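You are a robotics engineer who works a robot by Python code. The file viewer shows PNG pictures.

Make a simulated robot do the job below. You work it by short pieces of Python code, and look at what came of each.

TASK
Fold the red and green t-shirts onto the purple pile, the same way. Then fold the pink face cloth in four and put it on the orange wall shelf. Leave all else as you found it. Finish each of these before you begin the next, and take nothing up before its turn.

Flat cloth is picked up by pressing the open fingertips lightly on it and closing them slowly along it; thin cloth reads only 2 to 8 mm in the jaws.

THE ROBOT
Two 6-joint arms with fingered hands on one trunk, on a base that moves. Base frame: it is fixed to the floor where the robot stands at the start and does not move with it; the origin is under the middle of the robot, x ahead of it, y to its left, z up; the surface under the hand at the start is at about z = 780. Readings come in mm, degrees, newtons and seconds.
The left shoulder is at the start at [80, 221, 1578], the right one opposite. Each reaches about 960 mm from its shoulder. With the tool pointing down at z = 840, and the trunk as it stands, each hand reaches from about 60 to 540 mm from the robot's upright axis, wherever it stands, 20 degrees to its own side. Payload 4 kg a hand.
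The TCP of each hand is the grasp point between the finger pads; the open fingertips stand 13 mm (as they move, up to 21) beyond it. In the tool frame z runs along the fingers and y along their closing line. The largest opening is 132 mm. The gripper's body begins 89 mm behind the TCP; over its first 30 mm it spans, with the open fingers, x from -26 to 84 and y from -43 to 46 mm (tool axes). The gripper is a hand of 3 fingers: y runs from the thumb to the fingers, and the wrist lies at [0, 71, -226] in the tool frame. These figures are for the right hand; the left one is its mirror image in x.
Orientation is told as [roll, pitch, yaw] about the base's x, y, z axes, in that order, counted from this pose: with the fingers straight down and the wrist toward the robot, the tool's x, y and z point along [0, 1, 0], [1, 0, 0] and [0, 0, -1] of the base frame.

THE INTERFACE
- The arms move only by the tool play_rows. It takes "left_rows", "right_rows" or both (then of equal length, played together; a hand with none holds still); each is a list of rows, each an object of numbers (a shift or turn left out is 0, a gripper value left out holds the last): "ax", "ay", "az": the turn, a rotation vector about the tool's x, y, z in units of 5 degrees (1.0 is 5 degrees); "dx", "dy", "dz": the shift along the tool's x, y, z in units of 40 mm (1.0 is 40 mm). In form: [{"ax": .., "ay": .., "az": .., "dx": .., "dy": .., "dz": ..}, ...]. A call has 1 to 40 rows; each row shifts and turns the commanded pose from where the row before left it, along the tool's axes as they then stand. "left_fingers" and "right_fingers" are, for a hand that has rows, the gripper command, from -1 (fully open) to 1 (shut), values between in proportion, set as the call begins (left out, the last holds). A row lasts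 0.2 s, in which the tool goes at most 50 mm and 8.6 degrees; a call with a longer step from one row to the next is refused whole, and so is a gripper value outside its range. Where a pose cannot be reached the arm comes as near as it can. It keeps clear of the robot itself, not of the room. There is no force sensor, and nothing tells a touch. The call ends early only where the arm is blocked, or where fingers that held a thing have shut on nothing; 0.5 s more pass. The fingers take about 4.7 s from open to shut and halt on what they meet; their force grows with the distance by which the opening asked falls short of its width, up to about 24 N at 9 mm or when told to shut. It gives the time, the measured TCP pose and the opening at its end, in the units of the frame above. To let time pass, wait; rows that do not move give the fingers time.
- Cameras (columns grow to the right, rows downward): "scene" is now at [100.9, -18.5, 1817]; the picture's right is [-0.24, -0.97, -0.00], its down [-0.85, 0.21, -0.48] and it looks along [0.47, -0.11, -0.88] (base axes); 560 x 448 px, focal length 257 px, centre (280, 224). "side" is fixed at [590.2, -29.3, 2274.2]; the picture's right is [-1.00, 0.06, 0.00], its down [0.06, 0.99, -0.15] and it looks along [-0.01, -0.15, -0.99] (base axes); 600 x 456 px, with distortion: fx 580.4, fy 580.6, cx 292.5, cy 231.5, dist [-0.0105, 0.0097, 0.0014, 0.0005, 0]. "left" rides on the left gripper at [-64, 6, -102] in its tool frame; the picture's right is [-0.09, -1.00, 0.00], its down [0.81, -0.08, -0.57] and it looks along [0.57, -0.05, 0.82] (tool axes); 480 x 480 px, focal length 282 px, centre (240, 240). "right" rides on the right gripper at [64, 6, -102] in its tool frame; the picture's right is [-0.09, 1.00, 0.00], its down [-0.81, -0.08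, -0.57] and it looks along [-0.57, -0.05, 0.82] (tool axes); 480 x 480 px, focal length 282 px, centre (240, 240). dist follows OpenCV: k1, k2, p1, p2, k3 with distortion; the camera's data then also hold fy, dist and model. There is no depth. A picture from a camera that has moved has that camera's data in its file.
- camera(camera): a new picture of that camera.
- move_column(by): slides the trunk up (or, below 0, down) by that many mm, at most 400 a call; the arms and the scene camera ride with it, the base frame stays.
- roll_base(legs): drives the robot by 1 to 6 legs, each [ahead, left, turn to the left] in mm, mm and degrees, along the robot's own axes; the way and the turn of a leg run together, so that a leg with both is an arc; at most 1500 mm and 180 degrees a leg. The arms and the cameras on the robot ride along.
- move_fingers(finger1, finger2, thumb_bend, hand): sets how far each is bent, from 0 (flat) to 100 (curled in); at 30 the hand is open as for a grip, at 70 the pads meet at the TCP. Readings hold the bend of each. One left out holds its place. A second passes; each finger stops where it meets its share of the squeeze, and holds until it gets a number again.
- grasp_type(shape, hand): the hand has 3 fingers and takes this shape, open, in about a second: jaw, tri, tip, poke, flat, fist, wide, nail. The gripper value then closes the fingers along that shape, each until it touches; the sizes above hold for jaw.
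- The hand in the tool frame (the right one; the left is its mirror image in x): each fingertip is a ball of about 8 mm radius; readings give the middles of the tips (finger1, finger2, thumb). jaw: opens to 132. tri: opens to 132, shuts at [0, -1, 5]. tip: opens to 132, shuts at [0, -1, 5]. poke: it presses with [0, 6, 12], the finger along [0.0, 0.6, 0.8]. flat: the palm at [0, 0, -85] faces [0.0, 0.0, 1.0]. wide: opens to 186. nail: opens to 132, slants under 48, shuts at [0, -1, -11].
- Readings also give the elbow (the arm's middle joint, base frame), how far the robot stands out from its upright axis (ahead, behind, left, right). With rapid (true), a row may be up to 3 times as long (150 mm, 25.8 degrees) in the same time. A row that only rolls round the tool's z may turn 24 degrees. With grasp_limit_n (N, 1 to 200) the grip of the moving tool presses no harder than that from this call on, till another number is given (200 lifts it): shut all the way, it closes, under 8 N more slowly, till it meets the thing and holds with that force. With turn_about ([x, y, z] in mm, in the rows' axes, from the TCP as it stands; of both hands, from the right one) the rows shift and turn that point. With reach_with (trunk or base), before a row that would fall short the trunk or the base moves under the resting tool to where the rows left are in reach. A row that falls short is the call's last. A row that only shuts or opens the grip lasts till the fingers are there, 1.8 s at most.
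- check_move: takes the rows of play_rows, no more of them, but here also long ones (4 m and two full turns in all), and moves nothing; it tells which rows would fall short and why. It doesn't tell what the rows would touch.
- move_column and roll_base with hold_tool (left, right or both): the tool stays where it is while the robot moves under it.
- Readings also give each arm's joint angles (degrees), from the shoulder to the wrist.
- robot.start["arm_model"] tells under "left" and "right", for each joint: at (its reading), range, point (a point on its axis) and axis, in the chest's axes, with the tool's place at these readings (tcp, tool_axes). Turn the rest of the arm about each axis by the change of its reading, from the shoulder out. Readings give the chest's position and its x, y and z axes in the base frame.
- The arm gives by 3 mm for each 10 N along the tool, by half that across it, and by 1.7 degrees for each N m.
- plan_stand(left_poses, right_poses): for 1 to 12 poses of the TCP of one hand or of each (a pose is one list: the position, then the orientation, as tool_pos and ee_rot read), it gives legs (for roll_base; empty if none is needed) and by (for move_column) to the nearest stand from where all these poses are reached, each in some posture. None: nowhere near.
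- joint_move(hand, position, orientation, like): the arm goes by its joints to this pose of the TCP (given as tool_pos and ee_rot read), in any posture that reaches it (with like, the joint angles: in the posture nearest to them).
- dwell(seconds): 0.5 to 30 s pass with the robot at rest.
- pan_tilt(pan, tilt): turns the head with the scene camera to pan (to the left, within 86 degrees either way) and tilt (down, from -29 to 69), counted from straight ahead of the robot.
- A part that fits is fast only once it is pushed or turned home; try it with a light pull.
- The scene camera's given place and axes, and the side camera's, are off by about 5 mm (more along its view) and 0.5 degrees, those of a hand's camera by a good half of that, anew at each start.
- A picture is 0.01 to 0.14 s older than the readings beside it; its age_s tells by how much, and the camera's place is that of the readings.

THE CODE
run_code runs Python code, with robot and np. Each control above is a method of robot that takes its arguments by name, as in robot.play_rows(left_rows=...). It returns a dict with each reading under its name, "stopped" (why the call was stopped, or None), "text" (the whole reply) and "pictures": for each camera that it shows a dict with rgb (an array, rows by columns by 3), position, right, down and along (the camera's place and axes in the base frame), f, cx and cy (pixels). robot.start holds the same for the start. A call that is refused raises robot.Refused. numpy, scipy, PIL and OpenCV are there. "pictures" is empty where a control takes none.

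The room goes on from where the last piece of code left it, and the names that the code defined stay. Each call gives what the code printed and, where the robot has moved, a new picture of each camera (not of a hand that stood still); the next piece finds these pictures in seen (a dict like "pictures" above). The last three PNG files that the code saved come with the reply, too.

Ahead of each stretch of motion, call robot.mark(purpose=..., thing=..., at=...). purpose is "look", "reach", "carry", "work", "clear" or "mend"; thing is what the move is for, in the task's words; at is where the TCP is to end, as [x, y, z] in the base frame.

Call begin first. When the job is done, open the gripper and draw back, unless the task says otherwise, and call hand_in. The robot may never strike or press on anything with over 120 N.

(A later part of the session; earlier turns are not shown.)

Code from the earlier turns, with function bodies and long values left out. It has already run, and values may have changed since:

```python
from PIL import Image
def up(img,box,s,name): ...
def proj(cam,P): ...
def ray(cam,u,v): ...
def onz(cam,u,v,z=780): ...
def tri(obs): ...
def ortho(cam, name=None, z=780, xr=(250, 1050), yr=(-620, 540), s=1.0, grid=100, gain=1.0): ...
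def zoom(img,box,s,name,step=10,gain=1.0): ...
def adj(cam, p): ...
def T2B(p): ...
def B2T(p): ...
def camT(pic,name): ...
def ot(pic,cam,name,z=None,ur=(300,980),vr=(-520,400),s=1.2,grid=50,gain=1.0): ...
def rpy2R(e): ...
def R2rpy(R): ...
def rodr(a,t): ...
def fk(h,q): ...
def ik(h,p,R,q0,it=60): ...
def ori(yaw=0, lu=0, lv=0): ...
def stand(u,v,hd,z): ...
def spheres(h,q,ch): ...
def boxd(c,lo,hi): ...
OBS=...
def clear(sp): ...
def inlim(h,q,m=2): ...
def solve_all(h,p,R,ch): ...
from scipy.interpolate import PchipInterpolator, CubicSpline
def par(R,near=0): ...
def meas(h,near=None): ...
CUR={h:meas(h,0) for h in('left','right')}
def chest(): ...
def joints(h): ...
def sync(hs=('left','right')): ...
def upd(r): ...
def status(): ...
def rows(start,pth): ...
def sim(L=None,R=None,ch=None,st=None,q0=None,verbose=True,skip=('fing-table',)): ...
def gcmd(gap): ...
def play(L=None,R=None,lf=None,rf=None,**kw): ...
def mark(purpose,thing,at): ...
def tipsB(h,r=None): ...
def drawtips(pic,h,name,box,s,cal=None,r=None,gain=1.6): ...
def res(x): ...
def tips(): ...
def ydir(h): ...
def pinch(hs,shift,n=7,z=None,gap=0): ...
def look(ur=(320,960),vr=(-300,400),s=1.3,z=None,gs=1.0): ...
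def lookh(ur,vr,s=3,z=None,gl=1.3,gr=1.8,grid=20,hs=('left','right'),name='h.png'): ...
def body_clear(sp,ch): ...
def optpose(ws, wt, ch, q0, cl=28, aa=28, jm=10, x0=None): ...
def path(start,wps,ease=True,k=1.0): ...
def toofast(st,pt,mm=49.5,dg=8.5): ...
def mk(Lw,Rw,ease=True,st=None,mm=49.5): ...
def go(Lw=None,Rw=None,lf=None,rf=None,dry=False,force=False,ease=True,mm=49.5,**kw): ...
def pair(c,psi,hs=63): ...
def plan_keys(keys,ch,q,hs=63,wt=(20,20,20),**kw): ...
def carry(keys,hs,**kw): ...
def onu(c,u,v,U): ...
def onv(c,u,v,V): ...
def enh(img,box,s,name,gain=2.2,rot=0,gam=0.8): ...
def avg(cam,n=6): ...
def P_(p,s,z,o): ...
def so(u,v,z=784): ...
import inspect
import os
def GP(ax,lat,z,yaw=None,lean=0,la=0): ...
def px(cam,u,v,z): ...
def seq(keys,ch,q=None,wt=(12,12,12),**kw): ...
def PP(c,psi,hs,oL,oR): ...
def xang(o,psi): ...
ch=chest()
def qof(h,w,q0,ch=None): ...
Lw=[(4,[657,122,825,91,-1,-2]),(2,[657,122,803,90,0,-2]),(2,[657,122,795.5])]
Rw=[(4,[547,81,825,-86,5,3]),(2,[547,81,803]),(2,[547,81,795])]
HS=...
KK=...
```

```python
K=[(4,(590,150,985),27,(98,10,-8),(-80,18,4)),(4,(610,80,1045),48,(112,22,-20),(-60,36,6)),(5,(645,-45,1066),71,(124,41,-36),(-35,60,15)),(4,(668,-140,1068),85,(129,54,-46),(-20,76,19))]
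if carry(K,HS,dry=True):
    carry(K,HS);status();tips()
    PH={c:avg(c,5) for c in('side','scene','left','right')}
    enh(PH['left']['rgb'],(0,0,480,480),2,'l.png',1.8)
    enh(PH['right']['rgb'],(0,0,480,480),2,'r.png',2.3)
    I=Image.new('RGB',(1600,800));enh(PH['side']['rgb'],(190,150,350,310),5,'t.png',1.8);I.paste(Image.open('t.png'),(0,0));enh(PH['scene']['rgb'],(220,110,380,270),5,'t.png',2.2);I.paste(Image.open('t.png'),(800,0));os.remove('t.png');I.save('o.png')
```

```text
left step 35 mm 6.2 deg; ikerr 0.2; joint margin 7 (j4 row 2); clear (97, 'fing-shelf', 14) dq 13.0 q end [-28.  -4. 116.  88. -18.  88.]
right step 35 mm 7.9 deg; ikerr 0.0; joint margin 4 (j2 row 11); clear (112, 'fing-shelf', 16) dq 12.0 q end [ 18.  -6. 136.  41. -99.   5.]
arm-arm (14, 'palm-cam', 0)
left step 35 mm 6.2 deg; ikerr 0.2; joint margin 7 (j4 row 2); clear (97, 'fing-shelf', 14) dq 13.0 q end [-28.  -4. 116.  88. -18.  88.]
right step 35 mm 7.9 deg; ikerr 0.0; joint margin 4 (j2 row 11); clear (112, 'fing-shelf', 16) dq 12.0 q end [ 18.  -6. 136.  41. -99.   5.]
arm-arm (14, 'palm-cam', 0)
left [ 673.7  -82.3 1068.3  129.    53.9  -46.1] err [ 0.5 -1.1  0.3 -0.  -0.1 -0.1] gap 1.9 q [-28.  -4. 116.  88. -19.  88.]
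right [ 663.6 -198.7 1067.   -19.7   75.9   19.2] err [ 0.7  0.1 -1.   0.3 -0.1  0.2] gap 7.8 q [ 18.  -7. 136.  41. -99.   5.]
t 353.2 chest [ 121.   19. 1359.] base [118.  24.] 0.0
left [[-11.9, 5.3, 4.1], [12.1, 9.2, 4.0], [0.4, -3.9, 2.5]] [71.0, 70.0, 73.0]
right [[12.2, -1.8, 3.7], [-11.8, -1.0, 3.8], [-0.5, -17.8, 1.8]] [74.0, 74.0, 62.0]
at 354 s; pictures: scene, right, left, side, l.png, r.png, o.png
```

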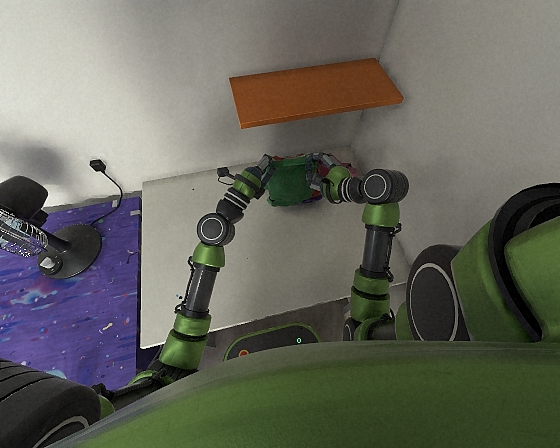

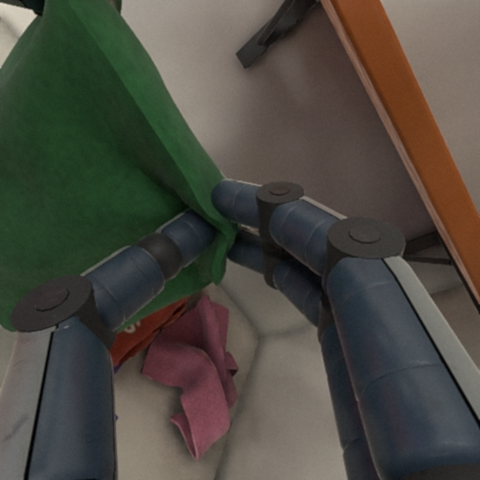

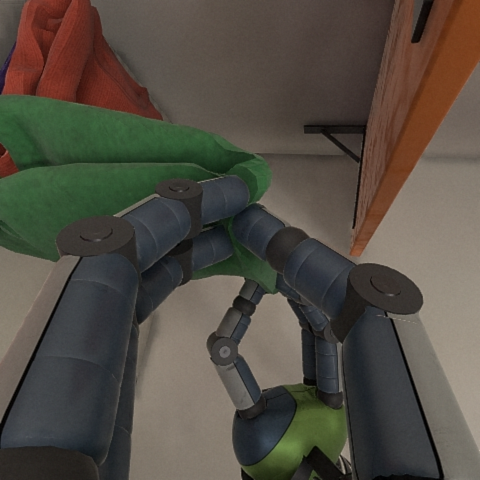

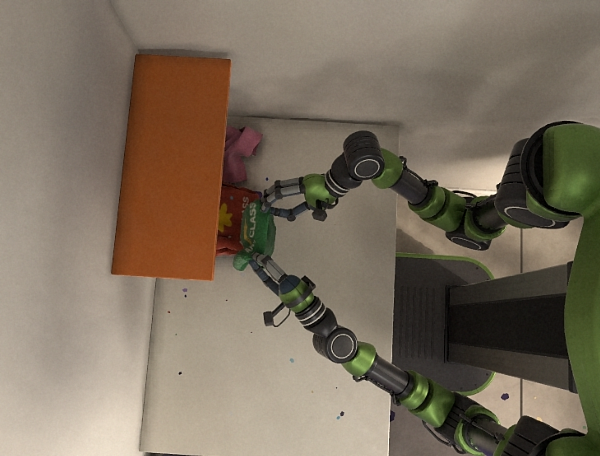

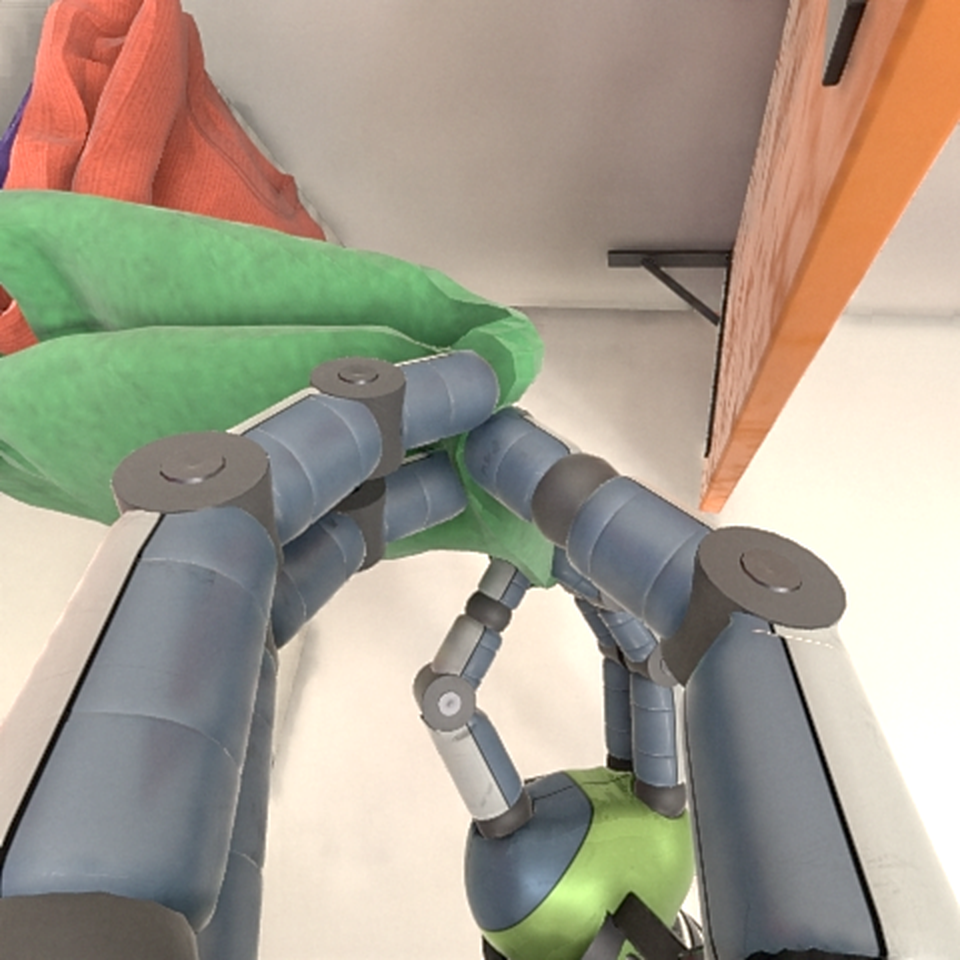

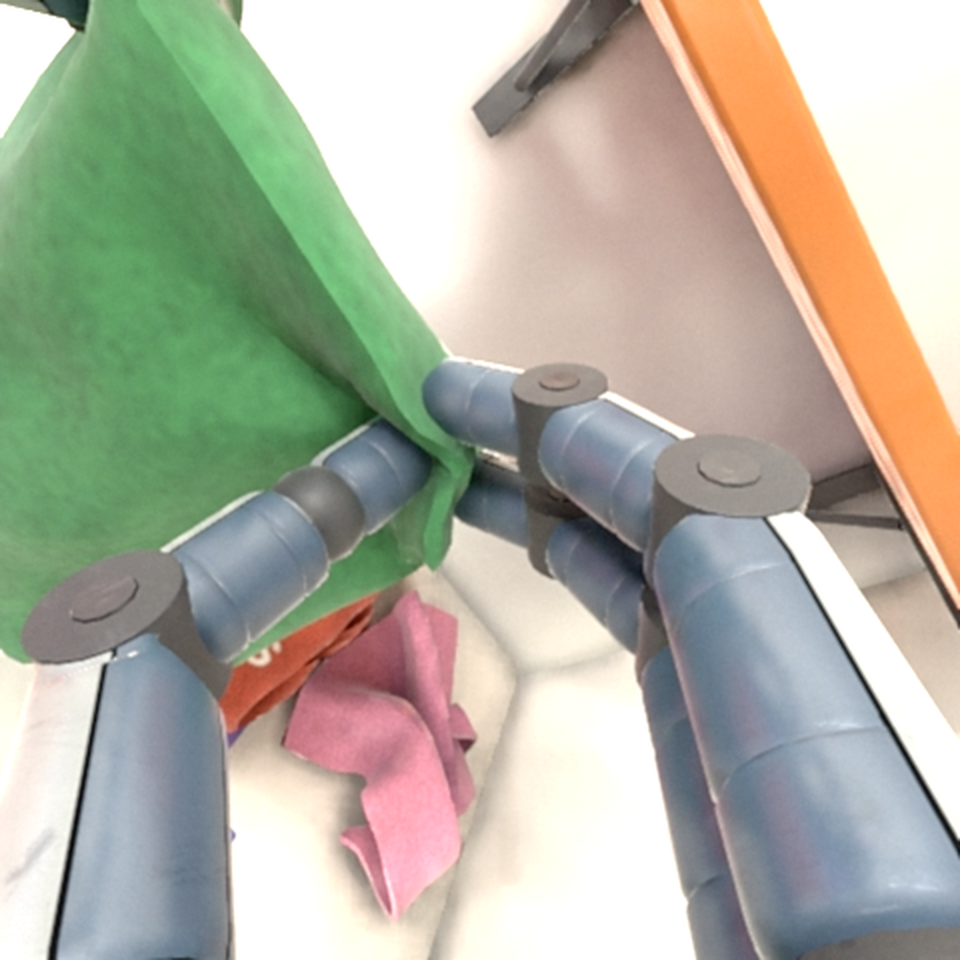

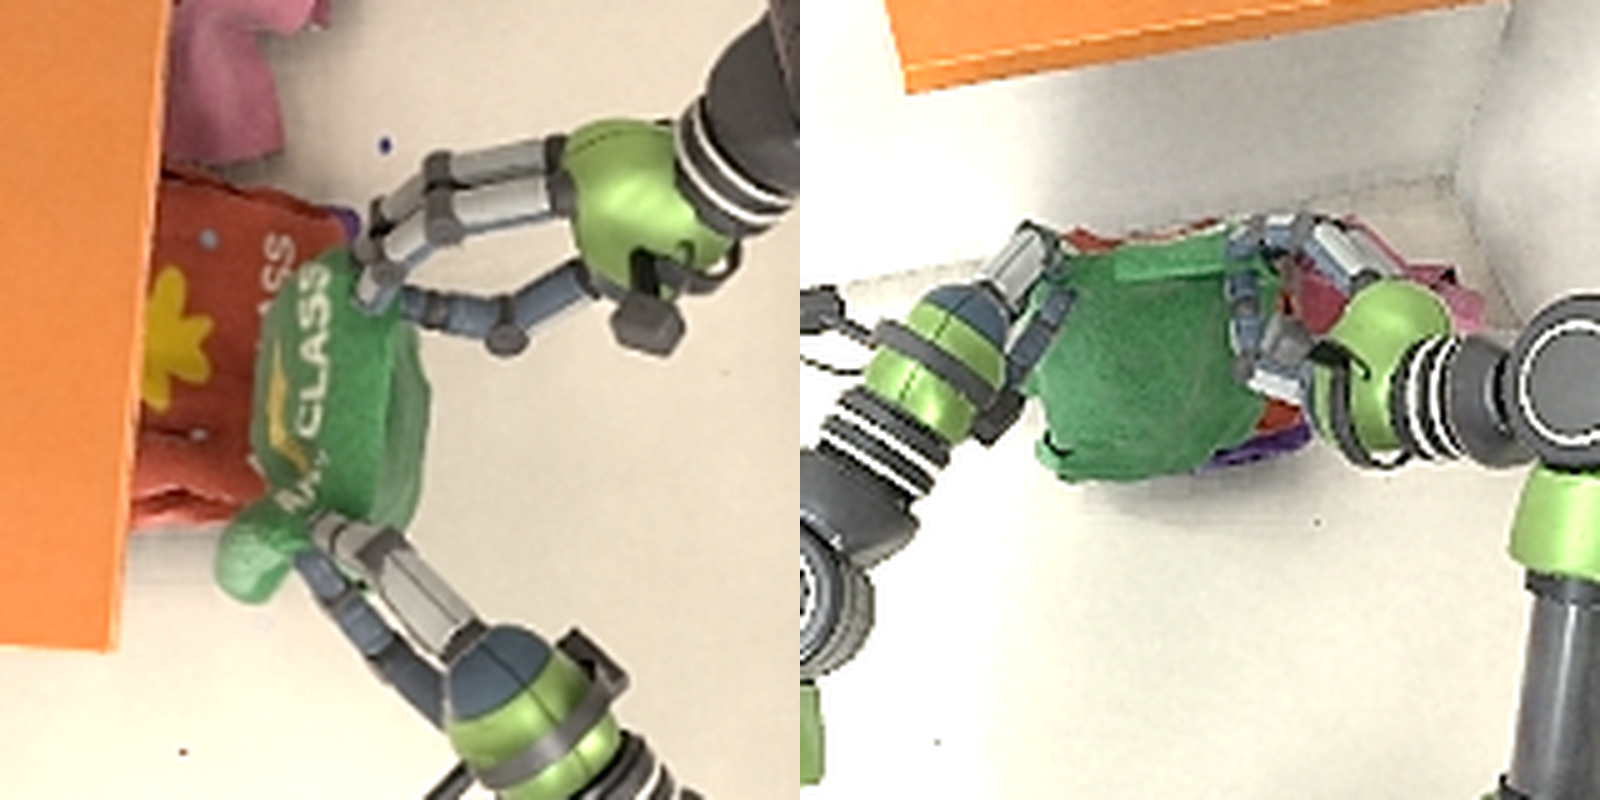

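```python
cc=camT(PH['scene'],'scene');cs=camT(PH['side'],'side')
for p in[(286,205.6),(272,205.5),(300,202)]:
    print([np.round(onu(cc,*p,u)) for u in(645,665,690)])
enh(PH['scene']['rgb'],(255,150,335,215),12,'o.png',2.4)
ch=chest();q=joints('left').copy();P=CUR['left'][:3]
# in-plane crossing: keep forearm roll, sweep wrist bend, keep TCP
def solve3(q,P):
    q=q.copy()
    for _ in range(30):
        pp,RR,ps,axs=fk('left',q);e=ch[1].T@(P-ch[0])-pp
        J=np.cross(axs[:3],pp-ps[:3]).T;q[:3]+=np.degrees(np.linalg.solve(J,e))
    return q
for q4 in(-19,-10,0,10,20,28):
    qq=q.copy();qq[4]=q4;qq=solve3(qq,P);R=ch[1]@fk('left',qq)[1];o=par(R) if False else None
    x=R[:,0];print(np.round(qq),np.round(R[:,2],2),round(np.degrees(np.arctan2(-x[1],-x[0])))-90,round(np.degrees(np.arcsin(-x[2]))))
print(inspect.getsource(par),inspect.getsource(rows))
```

```text
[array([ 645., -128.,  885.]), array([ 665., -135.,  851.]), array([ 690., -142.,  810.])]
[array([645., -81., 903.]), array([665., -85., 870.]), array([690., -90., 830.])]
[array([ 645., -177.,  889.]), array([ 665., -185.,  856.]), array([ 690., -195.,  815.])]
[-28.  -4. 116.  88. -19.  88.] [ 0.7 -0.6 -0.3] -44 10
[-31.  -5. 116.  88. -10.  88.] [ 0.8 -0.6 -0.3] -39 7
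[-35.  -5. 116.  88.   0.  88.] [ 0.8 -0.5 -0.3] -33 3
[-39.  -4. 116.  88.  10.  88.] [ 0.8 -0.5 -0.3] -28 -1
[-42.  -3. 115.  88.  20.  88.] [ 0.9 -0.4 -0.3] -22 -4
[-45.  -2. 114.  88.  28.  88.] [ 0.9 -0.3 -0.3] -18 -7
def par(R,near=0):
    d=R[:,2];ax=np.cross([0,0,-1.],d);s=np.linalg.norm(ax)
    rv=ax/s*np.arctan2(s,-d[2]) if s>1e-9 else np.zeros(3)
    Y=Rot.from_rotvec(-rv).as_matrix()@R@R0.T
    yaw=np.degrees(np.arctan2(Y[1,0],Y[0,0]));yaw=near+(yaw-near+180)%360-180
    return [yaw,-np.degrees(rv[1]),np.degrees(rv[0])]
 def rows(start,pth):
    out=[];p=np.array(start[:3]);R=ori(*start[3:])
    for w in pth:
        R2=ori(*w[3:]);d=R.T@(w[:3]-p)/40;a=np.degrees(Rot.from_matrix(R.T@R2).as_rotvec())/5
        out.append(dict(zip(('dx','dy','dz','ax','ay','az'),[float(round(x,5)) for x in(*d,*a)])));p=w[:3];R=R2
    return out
at 354 s; pictures: o.png
```

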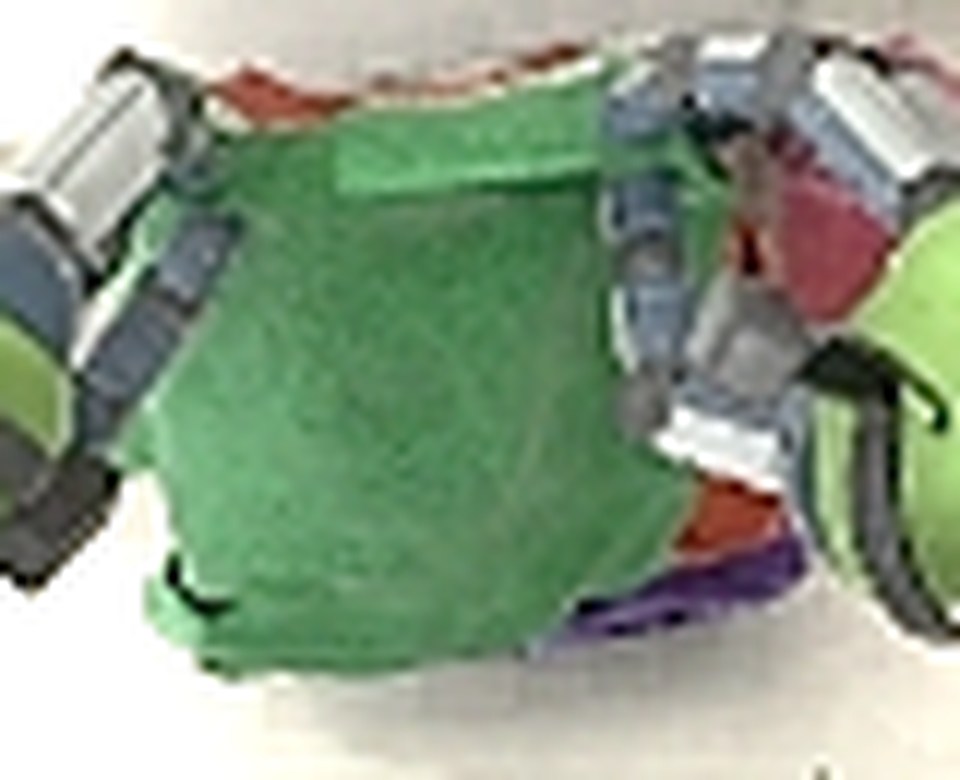

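```python
N=8;q=joints('left').copy();cen=PchipInterpolator([-1,0,N,N+1],[[668,-140,1068,85]]*2+[[684,-196,1076,90]]*2)
PL=[];PR=[];qq=q.copy()
oR0=CUR['right'][3:].copy();oR1=np.array([-14,92,20.])
for i in range(1,N+1):
    c=cen(i);a,b=pair(c[:3],c[3],HS);qq[4]=q[4]+(24-q[4])*i/N;qq=solve3(qq,a)
    R=ch[1]@fk('left',qq)[1];PL.append(np.r_[a,par(R,130)]);PR.append(np.r_[b,oR0+(oR1-oR0)*i/N]);print(np.round(PL[-1]),np.round(qq))
PL=np.array(PL);PR=np.array(PR);ok,Q=sim(PL,PR)
r=robot.check_move(left_rows=rows(CUR['left'],PL),right_rows=rows(CUR['right'],PR));print(r['text'][:500])
KK=[PP((740,-197,1076),90,HS,(156,98,-20),(-14,102,20)),PP((815,-197,1076),90,HS,(156,102,-20),(-14,104,20)),PP((890,-197,1074),90,HS,(156,102,-20),(-14,104,20)),PP((862,-197,1030),90,HS,(157,88,-18),(-14,92,18)),PP((800,-197,972),90,HS,(158,72,-17),(-14,80,17)),PP((716,-197,885),90,HS,(160,58,-16),(-14,66,16))]
WW,q2=seq(KK,ch,q={k:v.copy() for k,v in Q.items()},wt=(10,10,10),aa=14,cl=10)
```

```text
[ 674.  -84. 1068.  133.   56.  -44.] [-30.  -4. 116.  88. -13.  88.]
[ 675.  -90. 1069.  137.   57.  -42.] [-32.  -4. 115.  88.  -8.  88.]
[ 677.  -99. 1071.  141.   59.  -41.] [-35.  -3. 114.  88.  -3.  88.]
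[ 679. -109. 1072.  145.   60.  -39.] [-38.  -2. 113.  88.   3.  88.]
[ 681. -119. 1073.  148.   61.  -37.] [-40.  -0. 112.  88.   8.  88.]
[ 682. -128. 1075.  152.   62.  -35.] [-43.   1. 111.  88.  13.  88.]
[ 684. -135. 1076.  157.   63.  -33.] [-45.   3. 109.  88.  19.  88.]
[ 684. -137. 1076.  161.   64.  -30.] [-47.   4. 109.  88.  24.  88.]
left step 11 mm 3.7 deg; ikerr 0.0; joint margin 31 (j2 row 0); clear (86, 'fing-shelf', 7) dq 5.0 q end [-47.   4. 109.  88.  24.  88.]
right step 11 mm 2.2 deg; ikerr 0.0; joint margin 12 (j2 row 0); clear (96, 'wrist-rwall', 6) dq 3.0 q end [ 27.  -8. 128.  47. -83. -17.]
arm-arm (70, 'palm-cam', 7)
every row is in reach
left fingertips at the last pose, as now bent (base frame): [[670.0, -212.0, 1068.0], [657.0, -232.0, 1067.0], [665.0, -222.0, 1079.0]]
right fingertips at the last pose, as now bent (base frame): [[650.0, -325.0, 1079.0], [654.0, -347.0, 1069.0], [651.0, -328.0, 1059.0]]
[ 740. -138. 1076.  156.   98.  -20.] [ 740. -256. 1076.  -14.  102.   20.] 0.0 [-44.  14.  76.  17.  51. 135.] [ 22.  -4. 117.  51. -67. -24.]
[ 815. -138. 1076.  156.  102.  -20.] [ 815. -256. 1076.  -14.  104.   20.] 0.0 [-38.  26.  56.   9.  61. 145.] [ 18.   6. 104.  50. -61. -25.]
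[ 890. -138. 1074.  156.  102.  -20.] [ 890. -256. 1074.  -14.  104.   20.] 0.0 [-33.  48.  16.   5.  79. 151.] [ 16.  17.  89.  50. -56. -26.]
[ 862. -138. 1030.  157.   88.  -18.] [ 862. -256. 1030.  -14.   92.   18.] 0.0 [-36.  30.  51.  15.  50. 146.] [ 16.  14.  95.  41. -67. -18.]
[ 800. -138.  972.  158.   72.  -17.] [ 800. -256.  972.  -14.   80.   17.] 0.0 [-40.  18.  71.  38.  32. 129.] [ 18.   7. 102.  37. -79. -14.]
[ 716. -138.  885.  160.   58.  -16.] [ 716. -256.  885.  -14.   66.   16.] 0.0 [-47.   8.  78.  64.  31. 110.] [ 21.  -1. 105.  32. -88. -14.]
at 354 s; pictures: scene, side
```

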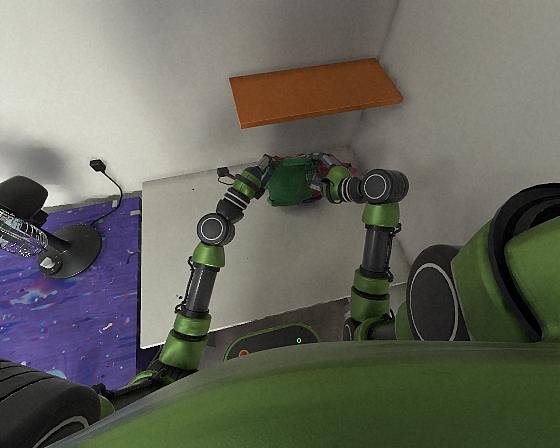

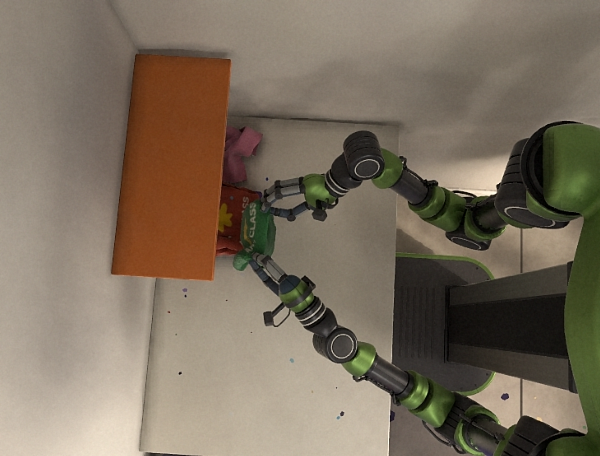

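```python
play(PL,PR);status();tips()
PH={c:avg(c,4) for c in('side','scene','left','right')}
enh(PH['left']['rgb'],(0,0,480,480),2,'l.png',1.8)
I=Image.new('RGB',(1600,800));enh(PH['side']['rgb'],(190,130,350,290),5,'t.png',1.8);I.paste(Image.open('t.png'),(0,0));enh(PH['scene']['rgb'],(230,110,390,270),5,'t.png',2.2);I.paste(Image.open('t.png'),(800,0));os.remove('t.png');I.save('o.png')
```

```text
left [ 684.  -138.7 1076.   161.3   64.2  -30. ] err [-0.  -1.7 -0.   0.2 -0.3  0.2] gap 1.9 q [-47.   3. 109.  90.  24.  87.]
right [ 684.9 -255.7 1075.1  -14.    92.1   20.4] err [ 0.9 -0.7 -0.9  0.   0.1  0.4] gap 7.8 q [ 27.  -8. 128.  48. -83. -17.]
t 356.0 chest [ 121.   19. 1359.] base [118.  24.] 0.0
left [[-11.9, 5.3, 4.1], [12.1, 9.2, 4.0], [0.4, -3.9, 2.5]] [71.0, 70.0, 73.0]
right [[12.2, -1.8, 3.7], [-11.8, -1.0, 3.8], [0.4, -17.0, 2.0]] [74.0, 74.0, 63.0]
at 357 s; pictures: scene, right, left, side, l.png, o.png
```

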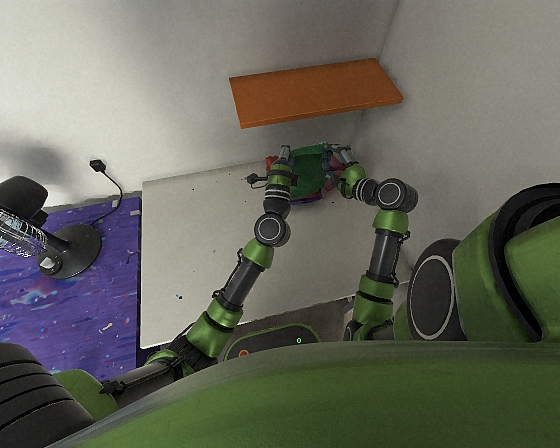

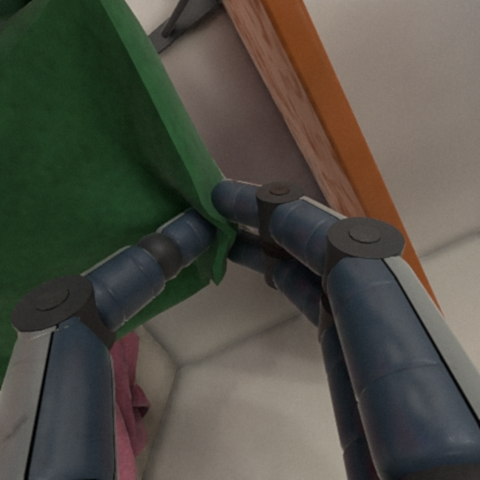

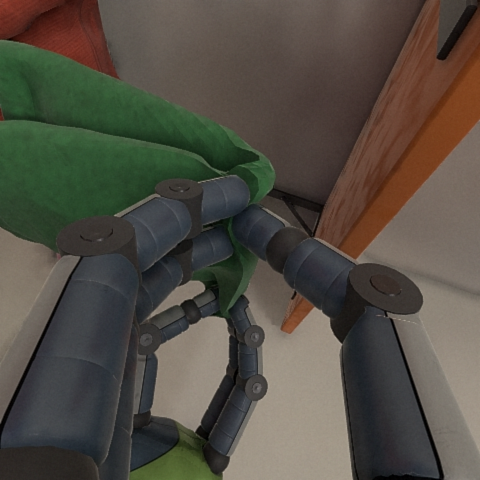

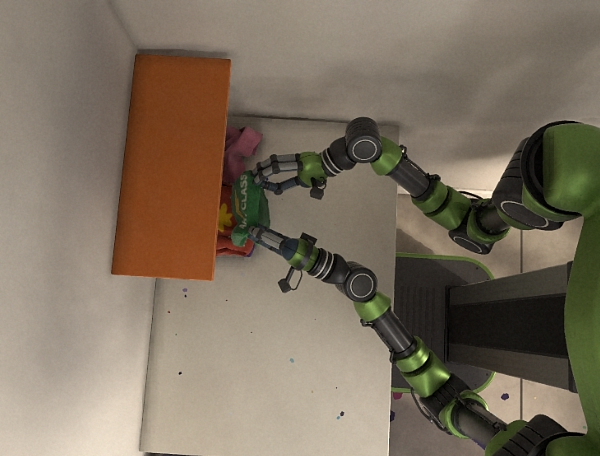

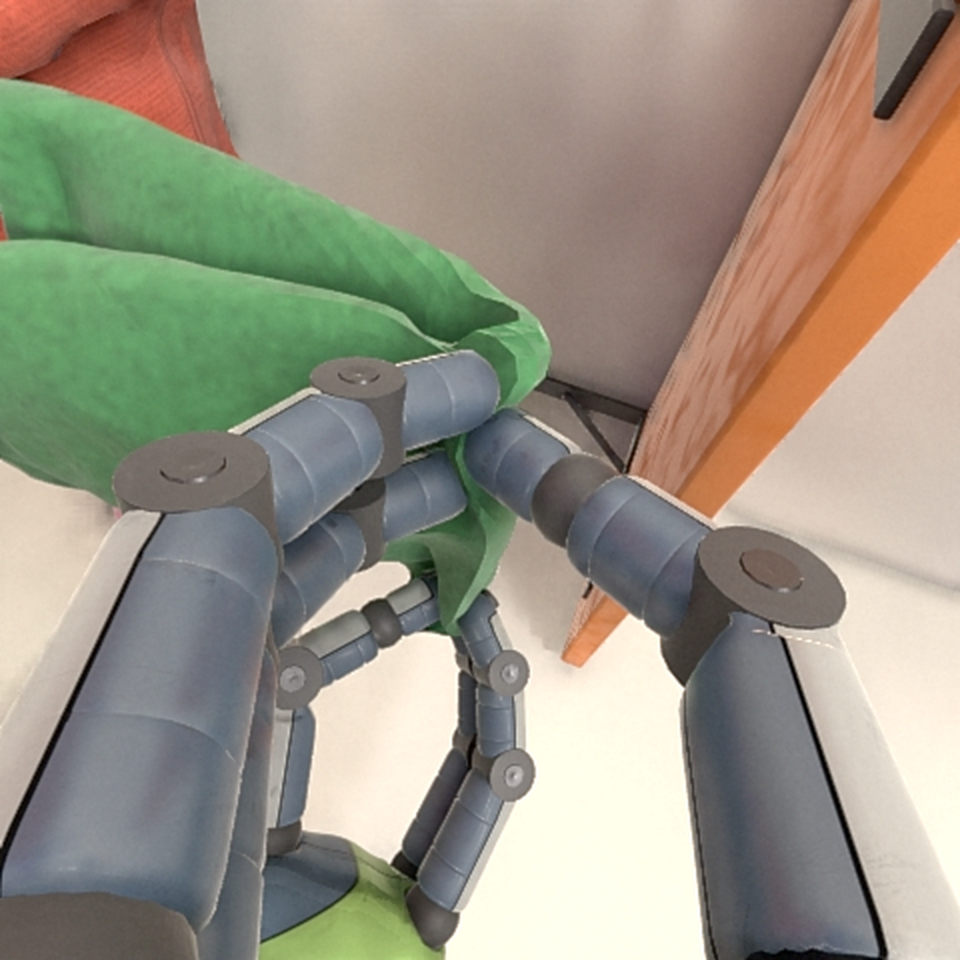

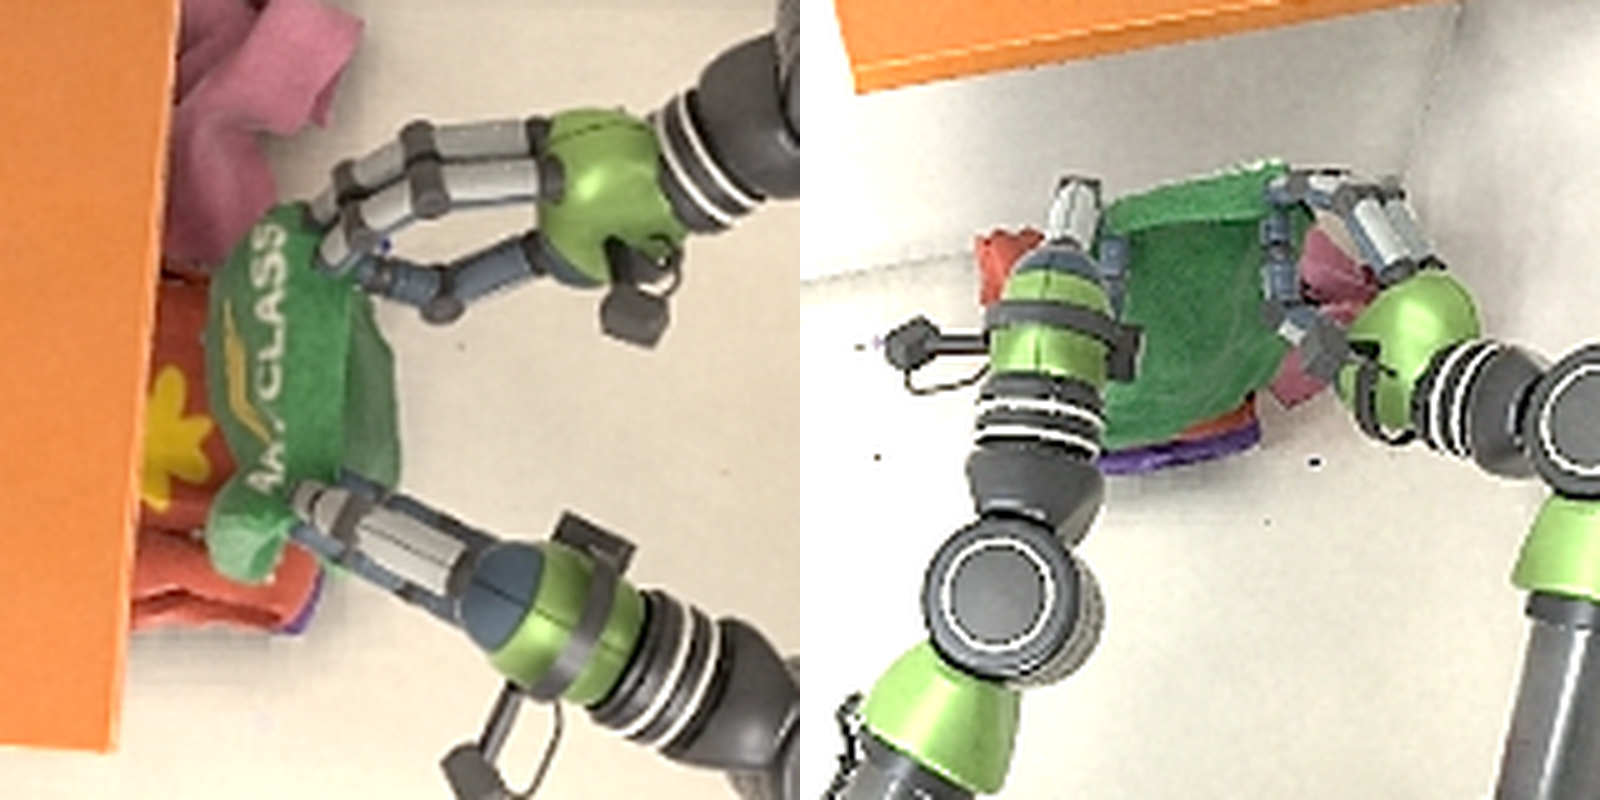

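```python
cs=camT(PH['side'],'side');print(onz(cs,239,246,1050),onz(cs,246,171,1050))
K=[(5,(725,-198,1077),89,(157,94,-21),(-14,101,20)),(4,(805,-200,1076),88,(156,101,-20),(-14,104,20)),(4,(882,-202,1073),88,(156,100,-20),(-14,104,20))]
if carry(K,HS,dry=True):
    carry(K,HS);status();tips()
    PH={c:avg(c,4) for c in('side','scene','left','right')}
    enh(PH['left']['rgb'],(0,0,480,480),2,'l.png',2.2)
    I=Image.new('RGB',(1600,800));enh(PH['side']['rgb'],(190,130,350,290),5,'t.png',1.8);I.paste(Image.open('t.png'),(0,0));enh(PH['scene']['rgb'],(230,90,390,250),5,'t.png',2.6);I.paste(Image.open('t.png'),(800,0));os.remove('t.png');I.save('o.png')
```

```text
[ 713.6 -107.  1050. ] [ 710.5 -272.4 1050. ]
left step 23 mm 8.0 deg; ikerr 0.2; joint margin 22 (j5 row 13); clear (15, 'fing-shelf', 9) dq 18.0 q end [-34.  41.  30.   7.  70. 150.]
right step 23 mm 2.2 deg; ikerr 0.1; joint margin 19 (j2 row 0); clear (17, 'fing-shelf', 9) dq 4.0 q end [ 16.  16.  91.  51. -57. -27.]
arm-arm (46, 'palm-cam', 8)
left step 23 mm 8.0 deg; ikerr 0.2; joint margin 22 (j5 row 13); clear (15, 'fing-shelf', 9) dq 18.0 q end [-34.  41.  30.   7.  70. 150.]
right step 23 mm 2.2 deg; ikerr 0.1; joint margin 19 (j2 row 0); clear (17, 'fing-shelf', 9) dq 4.0 q end [ 16.  16.  91.  51. -57. -27.]
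arm-arm (46, 'palm-cam', 8)
left [ 884.5 -144.4 1072.4  156.1   99.9  -19.8] err [ 0.4 -1.4 -0.6  0.1 -0.1  0.2] gap 1.5 q [-34.  39.  34.   7.  68. 150.]
right [ 880.9 -260.9 1072.6  -14.1  104.1   20.2] err [ 0.9  0.1 -0.4 -0.1  0.1  0.2] gap 7.8 q [ 16.  15.  92.  51. -58. -27.]
t 360.0 chest [ 123.   18. 1359.] base [118.  24.] 0.0
left [[-12.0, 5.2, 3.6], [12.1, 9.2, 4.0], [0.4, -3.9, 2.5]] [71.0, 70.0, 73.0]
right [[12.2, -1.8, 3.7], [-11.8, -1.0, 3.8], [0.4, -17.0, 2.0]] [74.0, 74.0, 63.0]
at 361 s; pictures: scene, right, left, side, l.png, o.png
```

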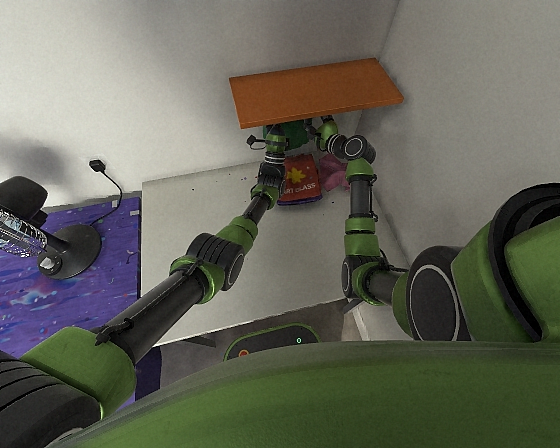

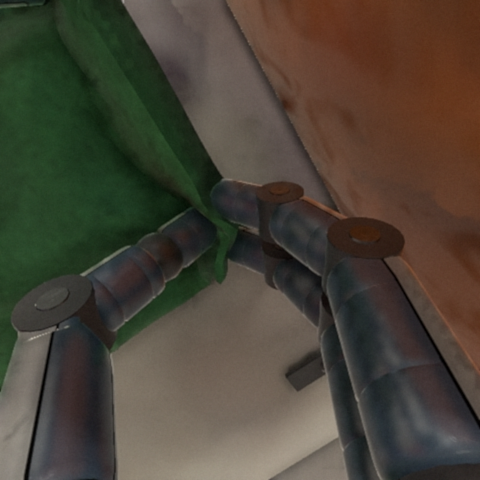

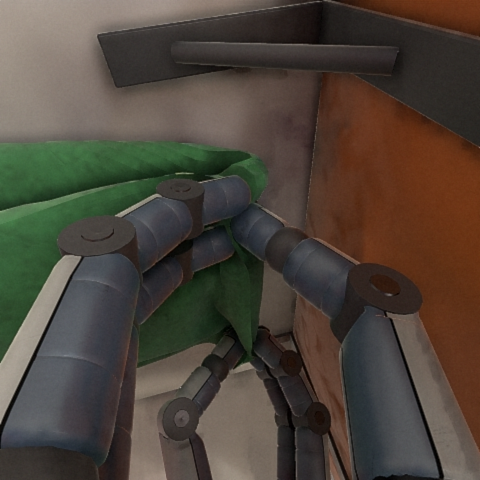

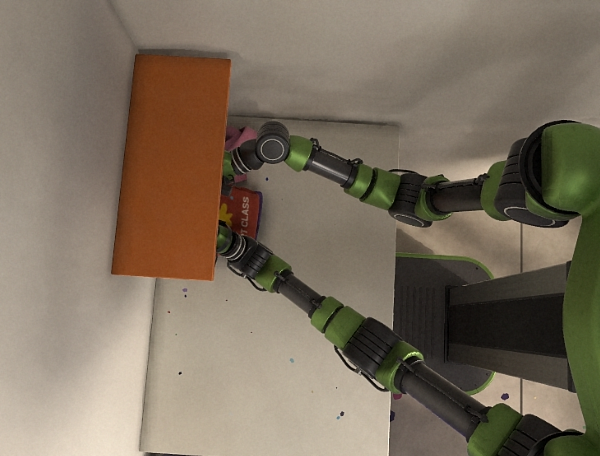

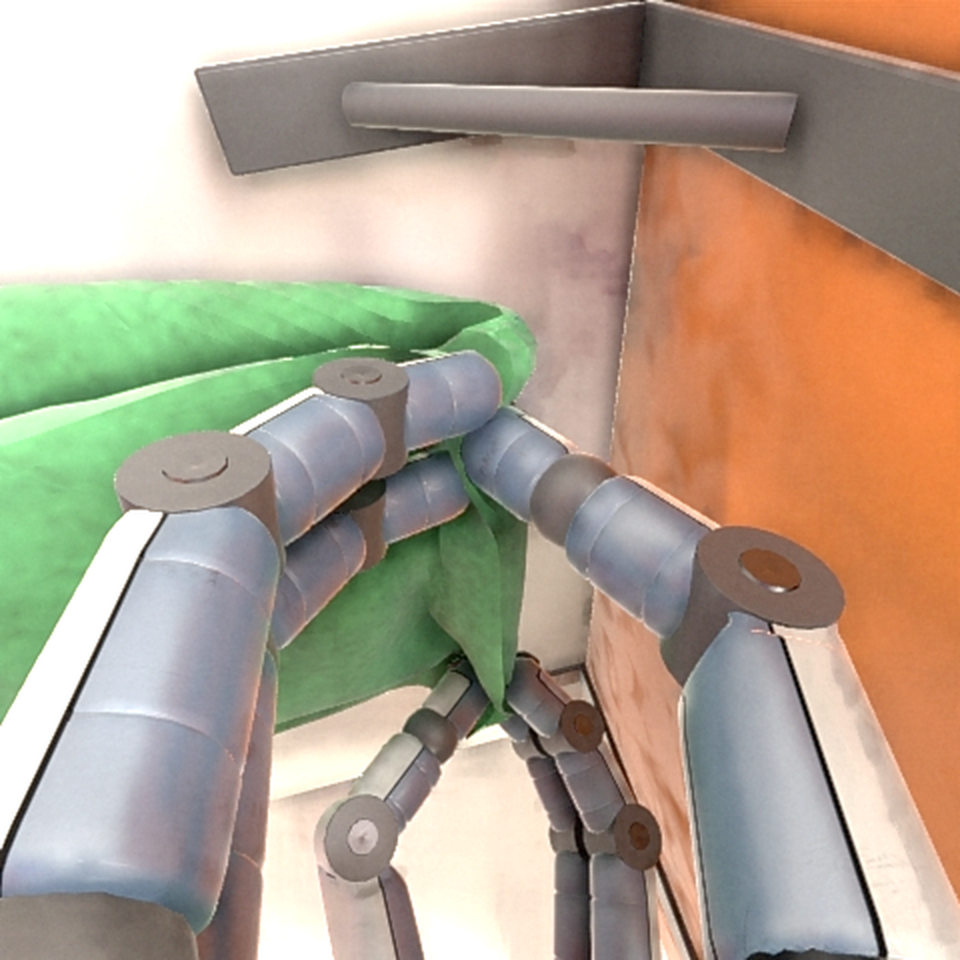

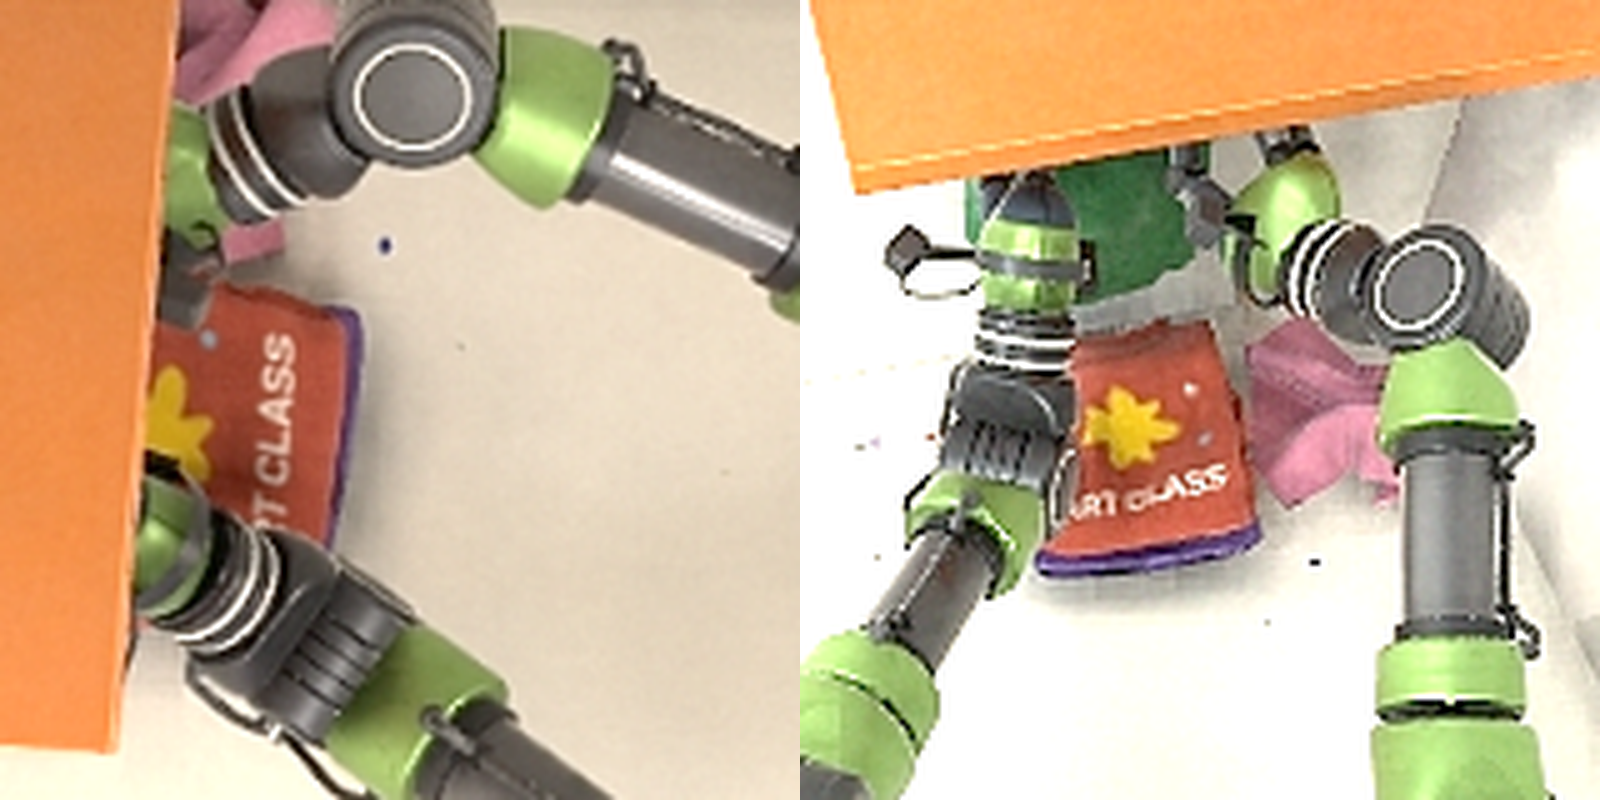

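```python
cc=camT(PH['scene'],'scene')
for p in[(287,151),(297,147),(308,143),(311,130),(263,135),(263,128)]:
    print(p,[np.round(onu(cc,*p,u)) for u in(870,890,910)])
enh(avg('scene',8)['rgb'],(250,115,330,175),14,'o.png',2.8)
```

```text
(287, 151) [array([ 870., -190.,  895.]), array([ 890., -196.,  873.]), array([ 910., -201.,  851.])]
(297, 147) [array([ 870., -227.,  906.]), array([ 890., -234.,  885.]), array([ 910., -241.,  863.])]
(308, 143) [array([ 870., -269.,  917.]), array([ 890., -277.,  896.]), array([ 910., -285.,  875.])]
(311, 130) [array([ 870., -273.,  976.]), array([ 890., -281.,  957.]), array([ 910., -290.,  938.])]
(263, 135) [array([ 870., -104.,  990.]), array([ 890., -107.,  971.]), array([ 910., -110.,  952.])]
(263, 128) [array([ 870., -105., 1019.]), array([ 890., -108., 1001.]), array([ 910., -112.,  983.])]
at 361 s; pictures: o.png
```

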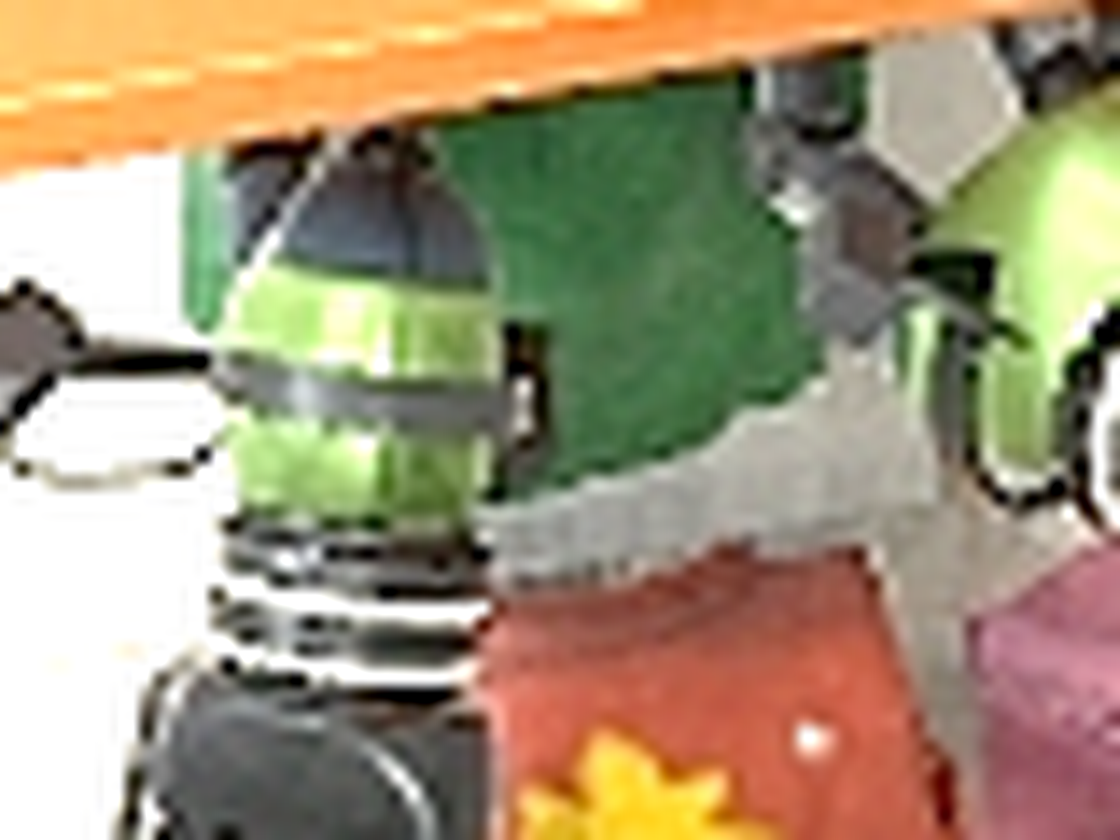

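```python
K=[(3,(879,-205,1042),88,(156,93,-19),(-14,97,19)),(3,(838,-204,1022),88,(157,85,-18),(-14,90,18)),(3,(790,-203,996),87,(158,76,-17),(-14,83,17)),(3,(744,-201,948),87,(159,68,-16),(-14,76,16)),(3,(722,-200,905),87,(160,63,-16),(-14,72,16))]
if carry(K,HS,dry=True):
    carry(K,HS);status();tips()
    PH={c:avg(c,5) for c in('side','scene','left','right')}
    ot(PH['side'],'side','a.png',885,(640,960),(-330,-60),3,20,gain=1.6)
    ot(PH['scene'],'scene','b.png',885,(640,960),(-330,-60),3,20,gain=2.2)
    A=Image.open('a.png');B=Image.open('b.png');I=Image.new('RGB',(A.width*2,A.height));I.paste(A,(0,0));I.paste(B,(A.width,0));os.remove('a.png');os.remove('b.png');I.save('o.png')
    enh(PH['left']['rgb'],(0,0,480,480),2,'l.png',1.9);enh(PH['right']['rgb'],(0,0,480,480),2,'r.png',2.3)
```

```text
left step 24 mm 3.1 deg; ikerr 0.1; joint margin 22 (j5 row 0); clear (22, 'fing-shelf', 0) dq 8.0 q end [-47.   9.  77.  56.  34. 115.]
right step 24 mm 2.9 deg; ikerr 0.1; joint margin 32 (j4 row 12); clear (24, 'fing-shelf', 0) dq 3.0 q end [ 22.  -3. 107.  34. -83. -17.]
arm-arm (46, 'palm-cam', 0)
left step 24 mm 3.1 deg; ikerr 0.1; joint margin 22 (j5 row 0); clear (22, 'fing-shelf', 0) dq 8.0 q end [-47.   9.  77.  56.  34. 115.]
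right step 24 mm 2.9 deg; ikerr 0.1; joint margin 32 (j4 row 12); clear (24, 'fing-shelf', 0) dq 3.0 q end [ 22.  -3. 107.  34. -83. -17.]
arm-arm (46, 'palm-cam', 0)
left [ 724.9 -141.9  905.1  159.9   62.9  -15.9] err [-0.2 -0.9  0.1 -0.1 -0.1  0.1] gap 1.5 q [-47.   9.  78.  57.  34. 115.]
right [ 720.3 -259.   904.2  -13.6   72.2   16.5] err [ 1.4 -0.1 -0.8  0.4  0.2  0.5] gap 7.8 q [ 22.  -3. 107.  35. -83. -17.]
t 364.2 chest [ 122.   19. 1359.] base [118.  24.] 0.0
left [[-12.3, 5.7, 4.3], [12.1, 9.2, 4.0], [0.4, -3.9, 2.5]] [71.0, 70.0, 73.0]
right [[12.3, -4.0, 3.6], [-11.8, -1.0, 3.8], [0.4, -17.0, 2.0]] [74.0, 74.0, 63.0]
at 364 s; pictures: scene, right, left, side, o.png, l.png, r.png
```

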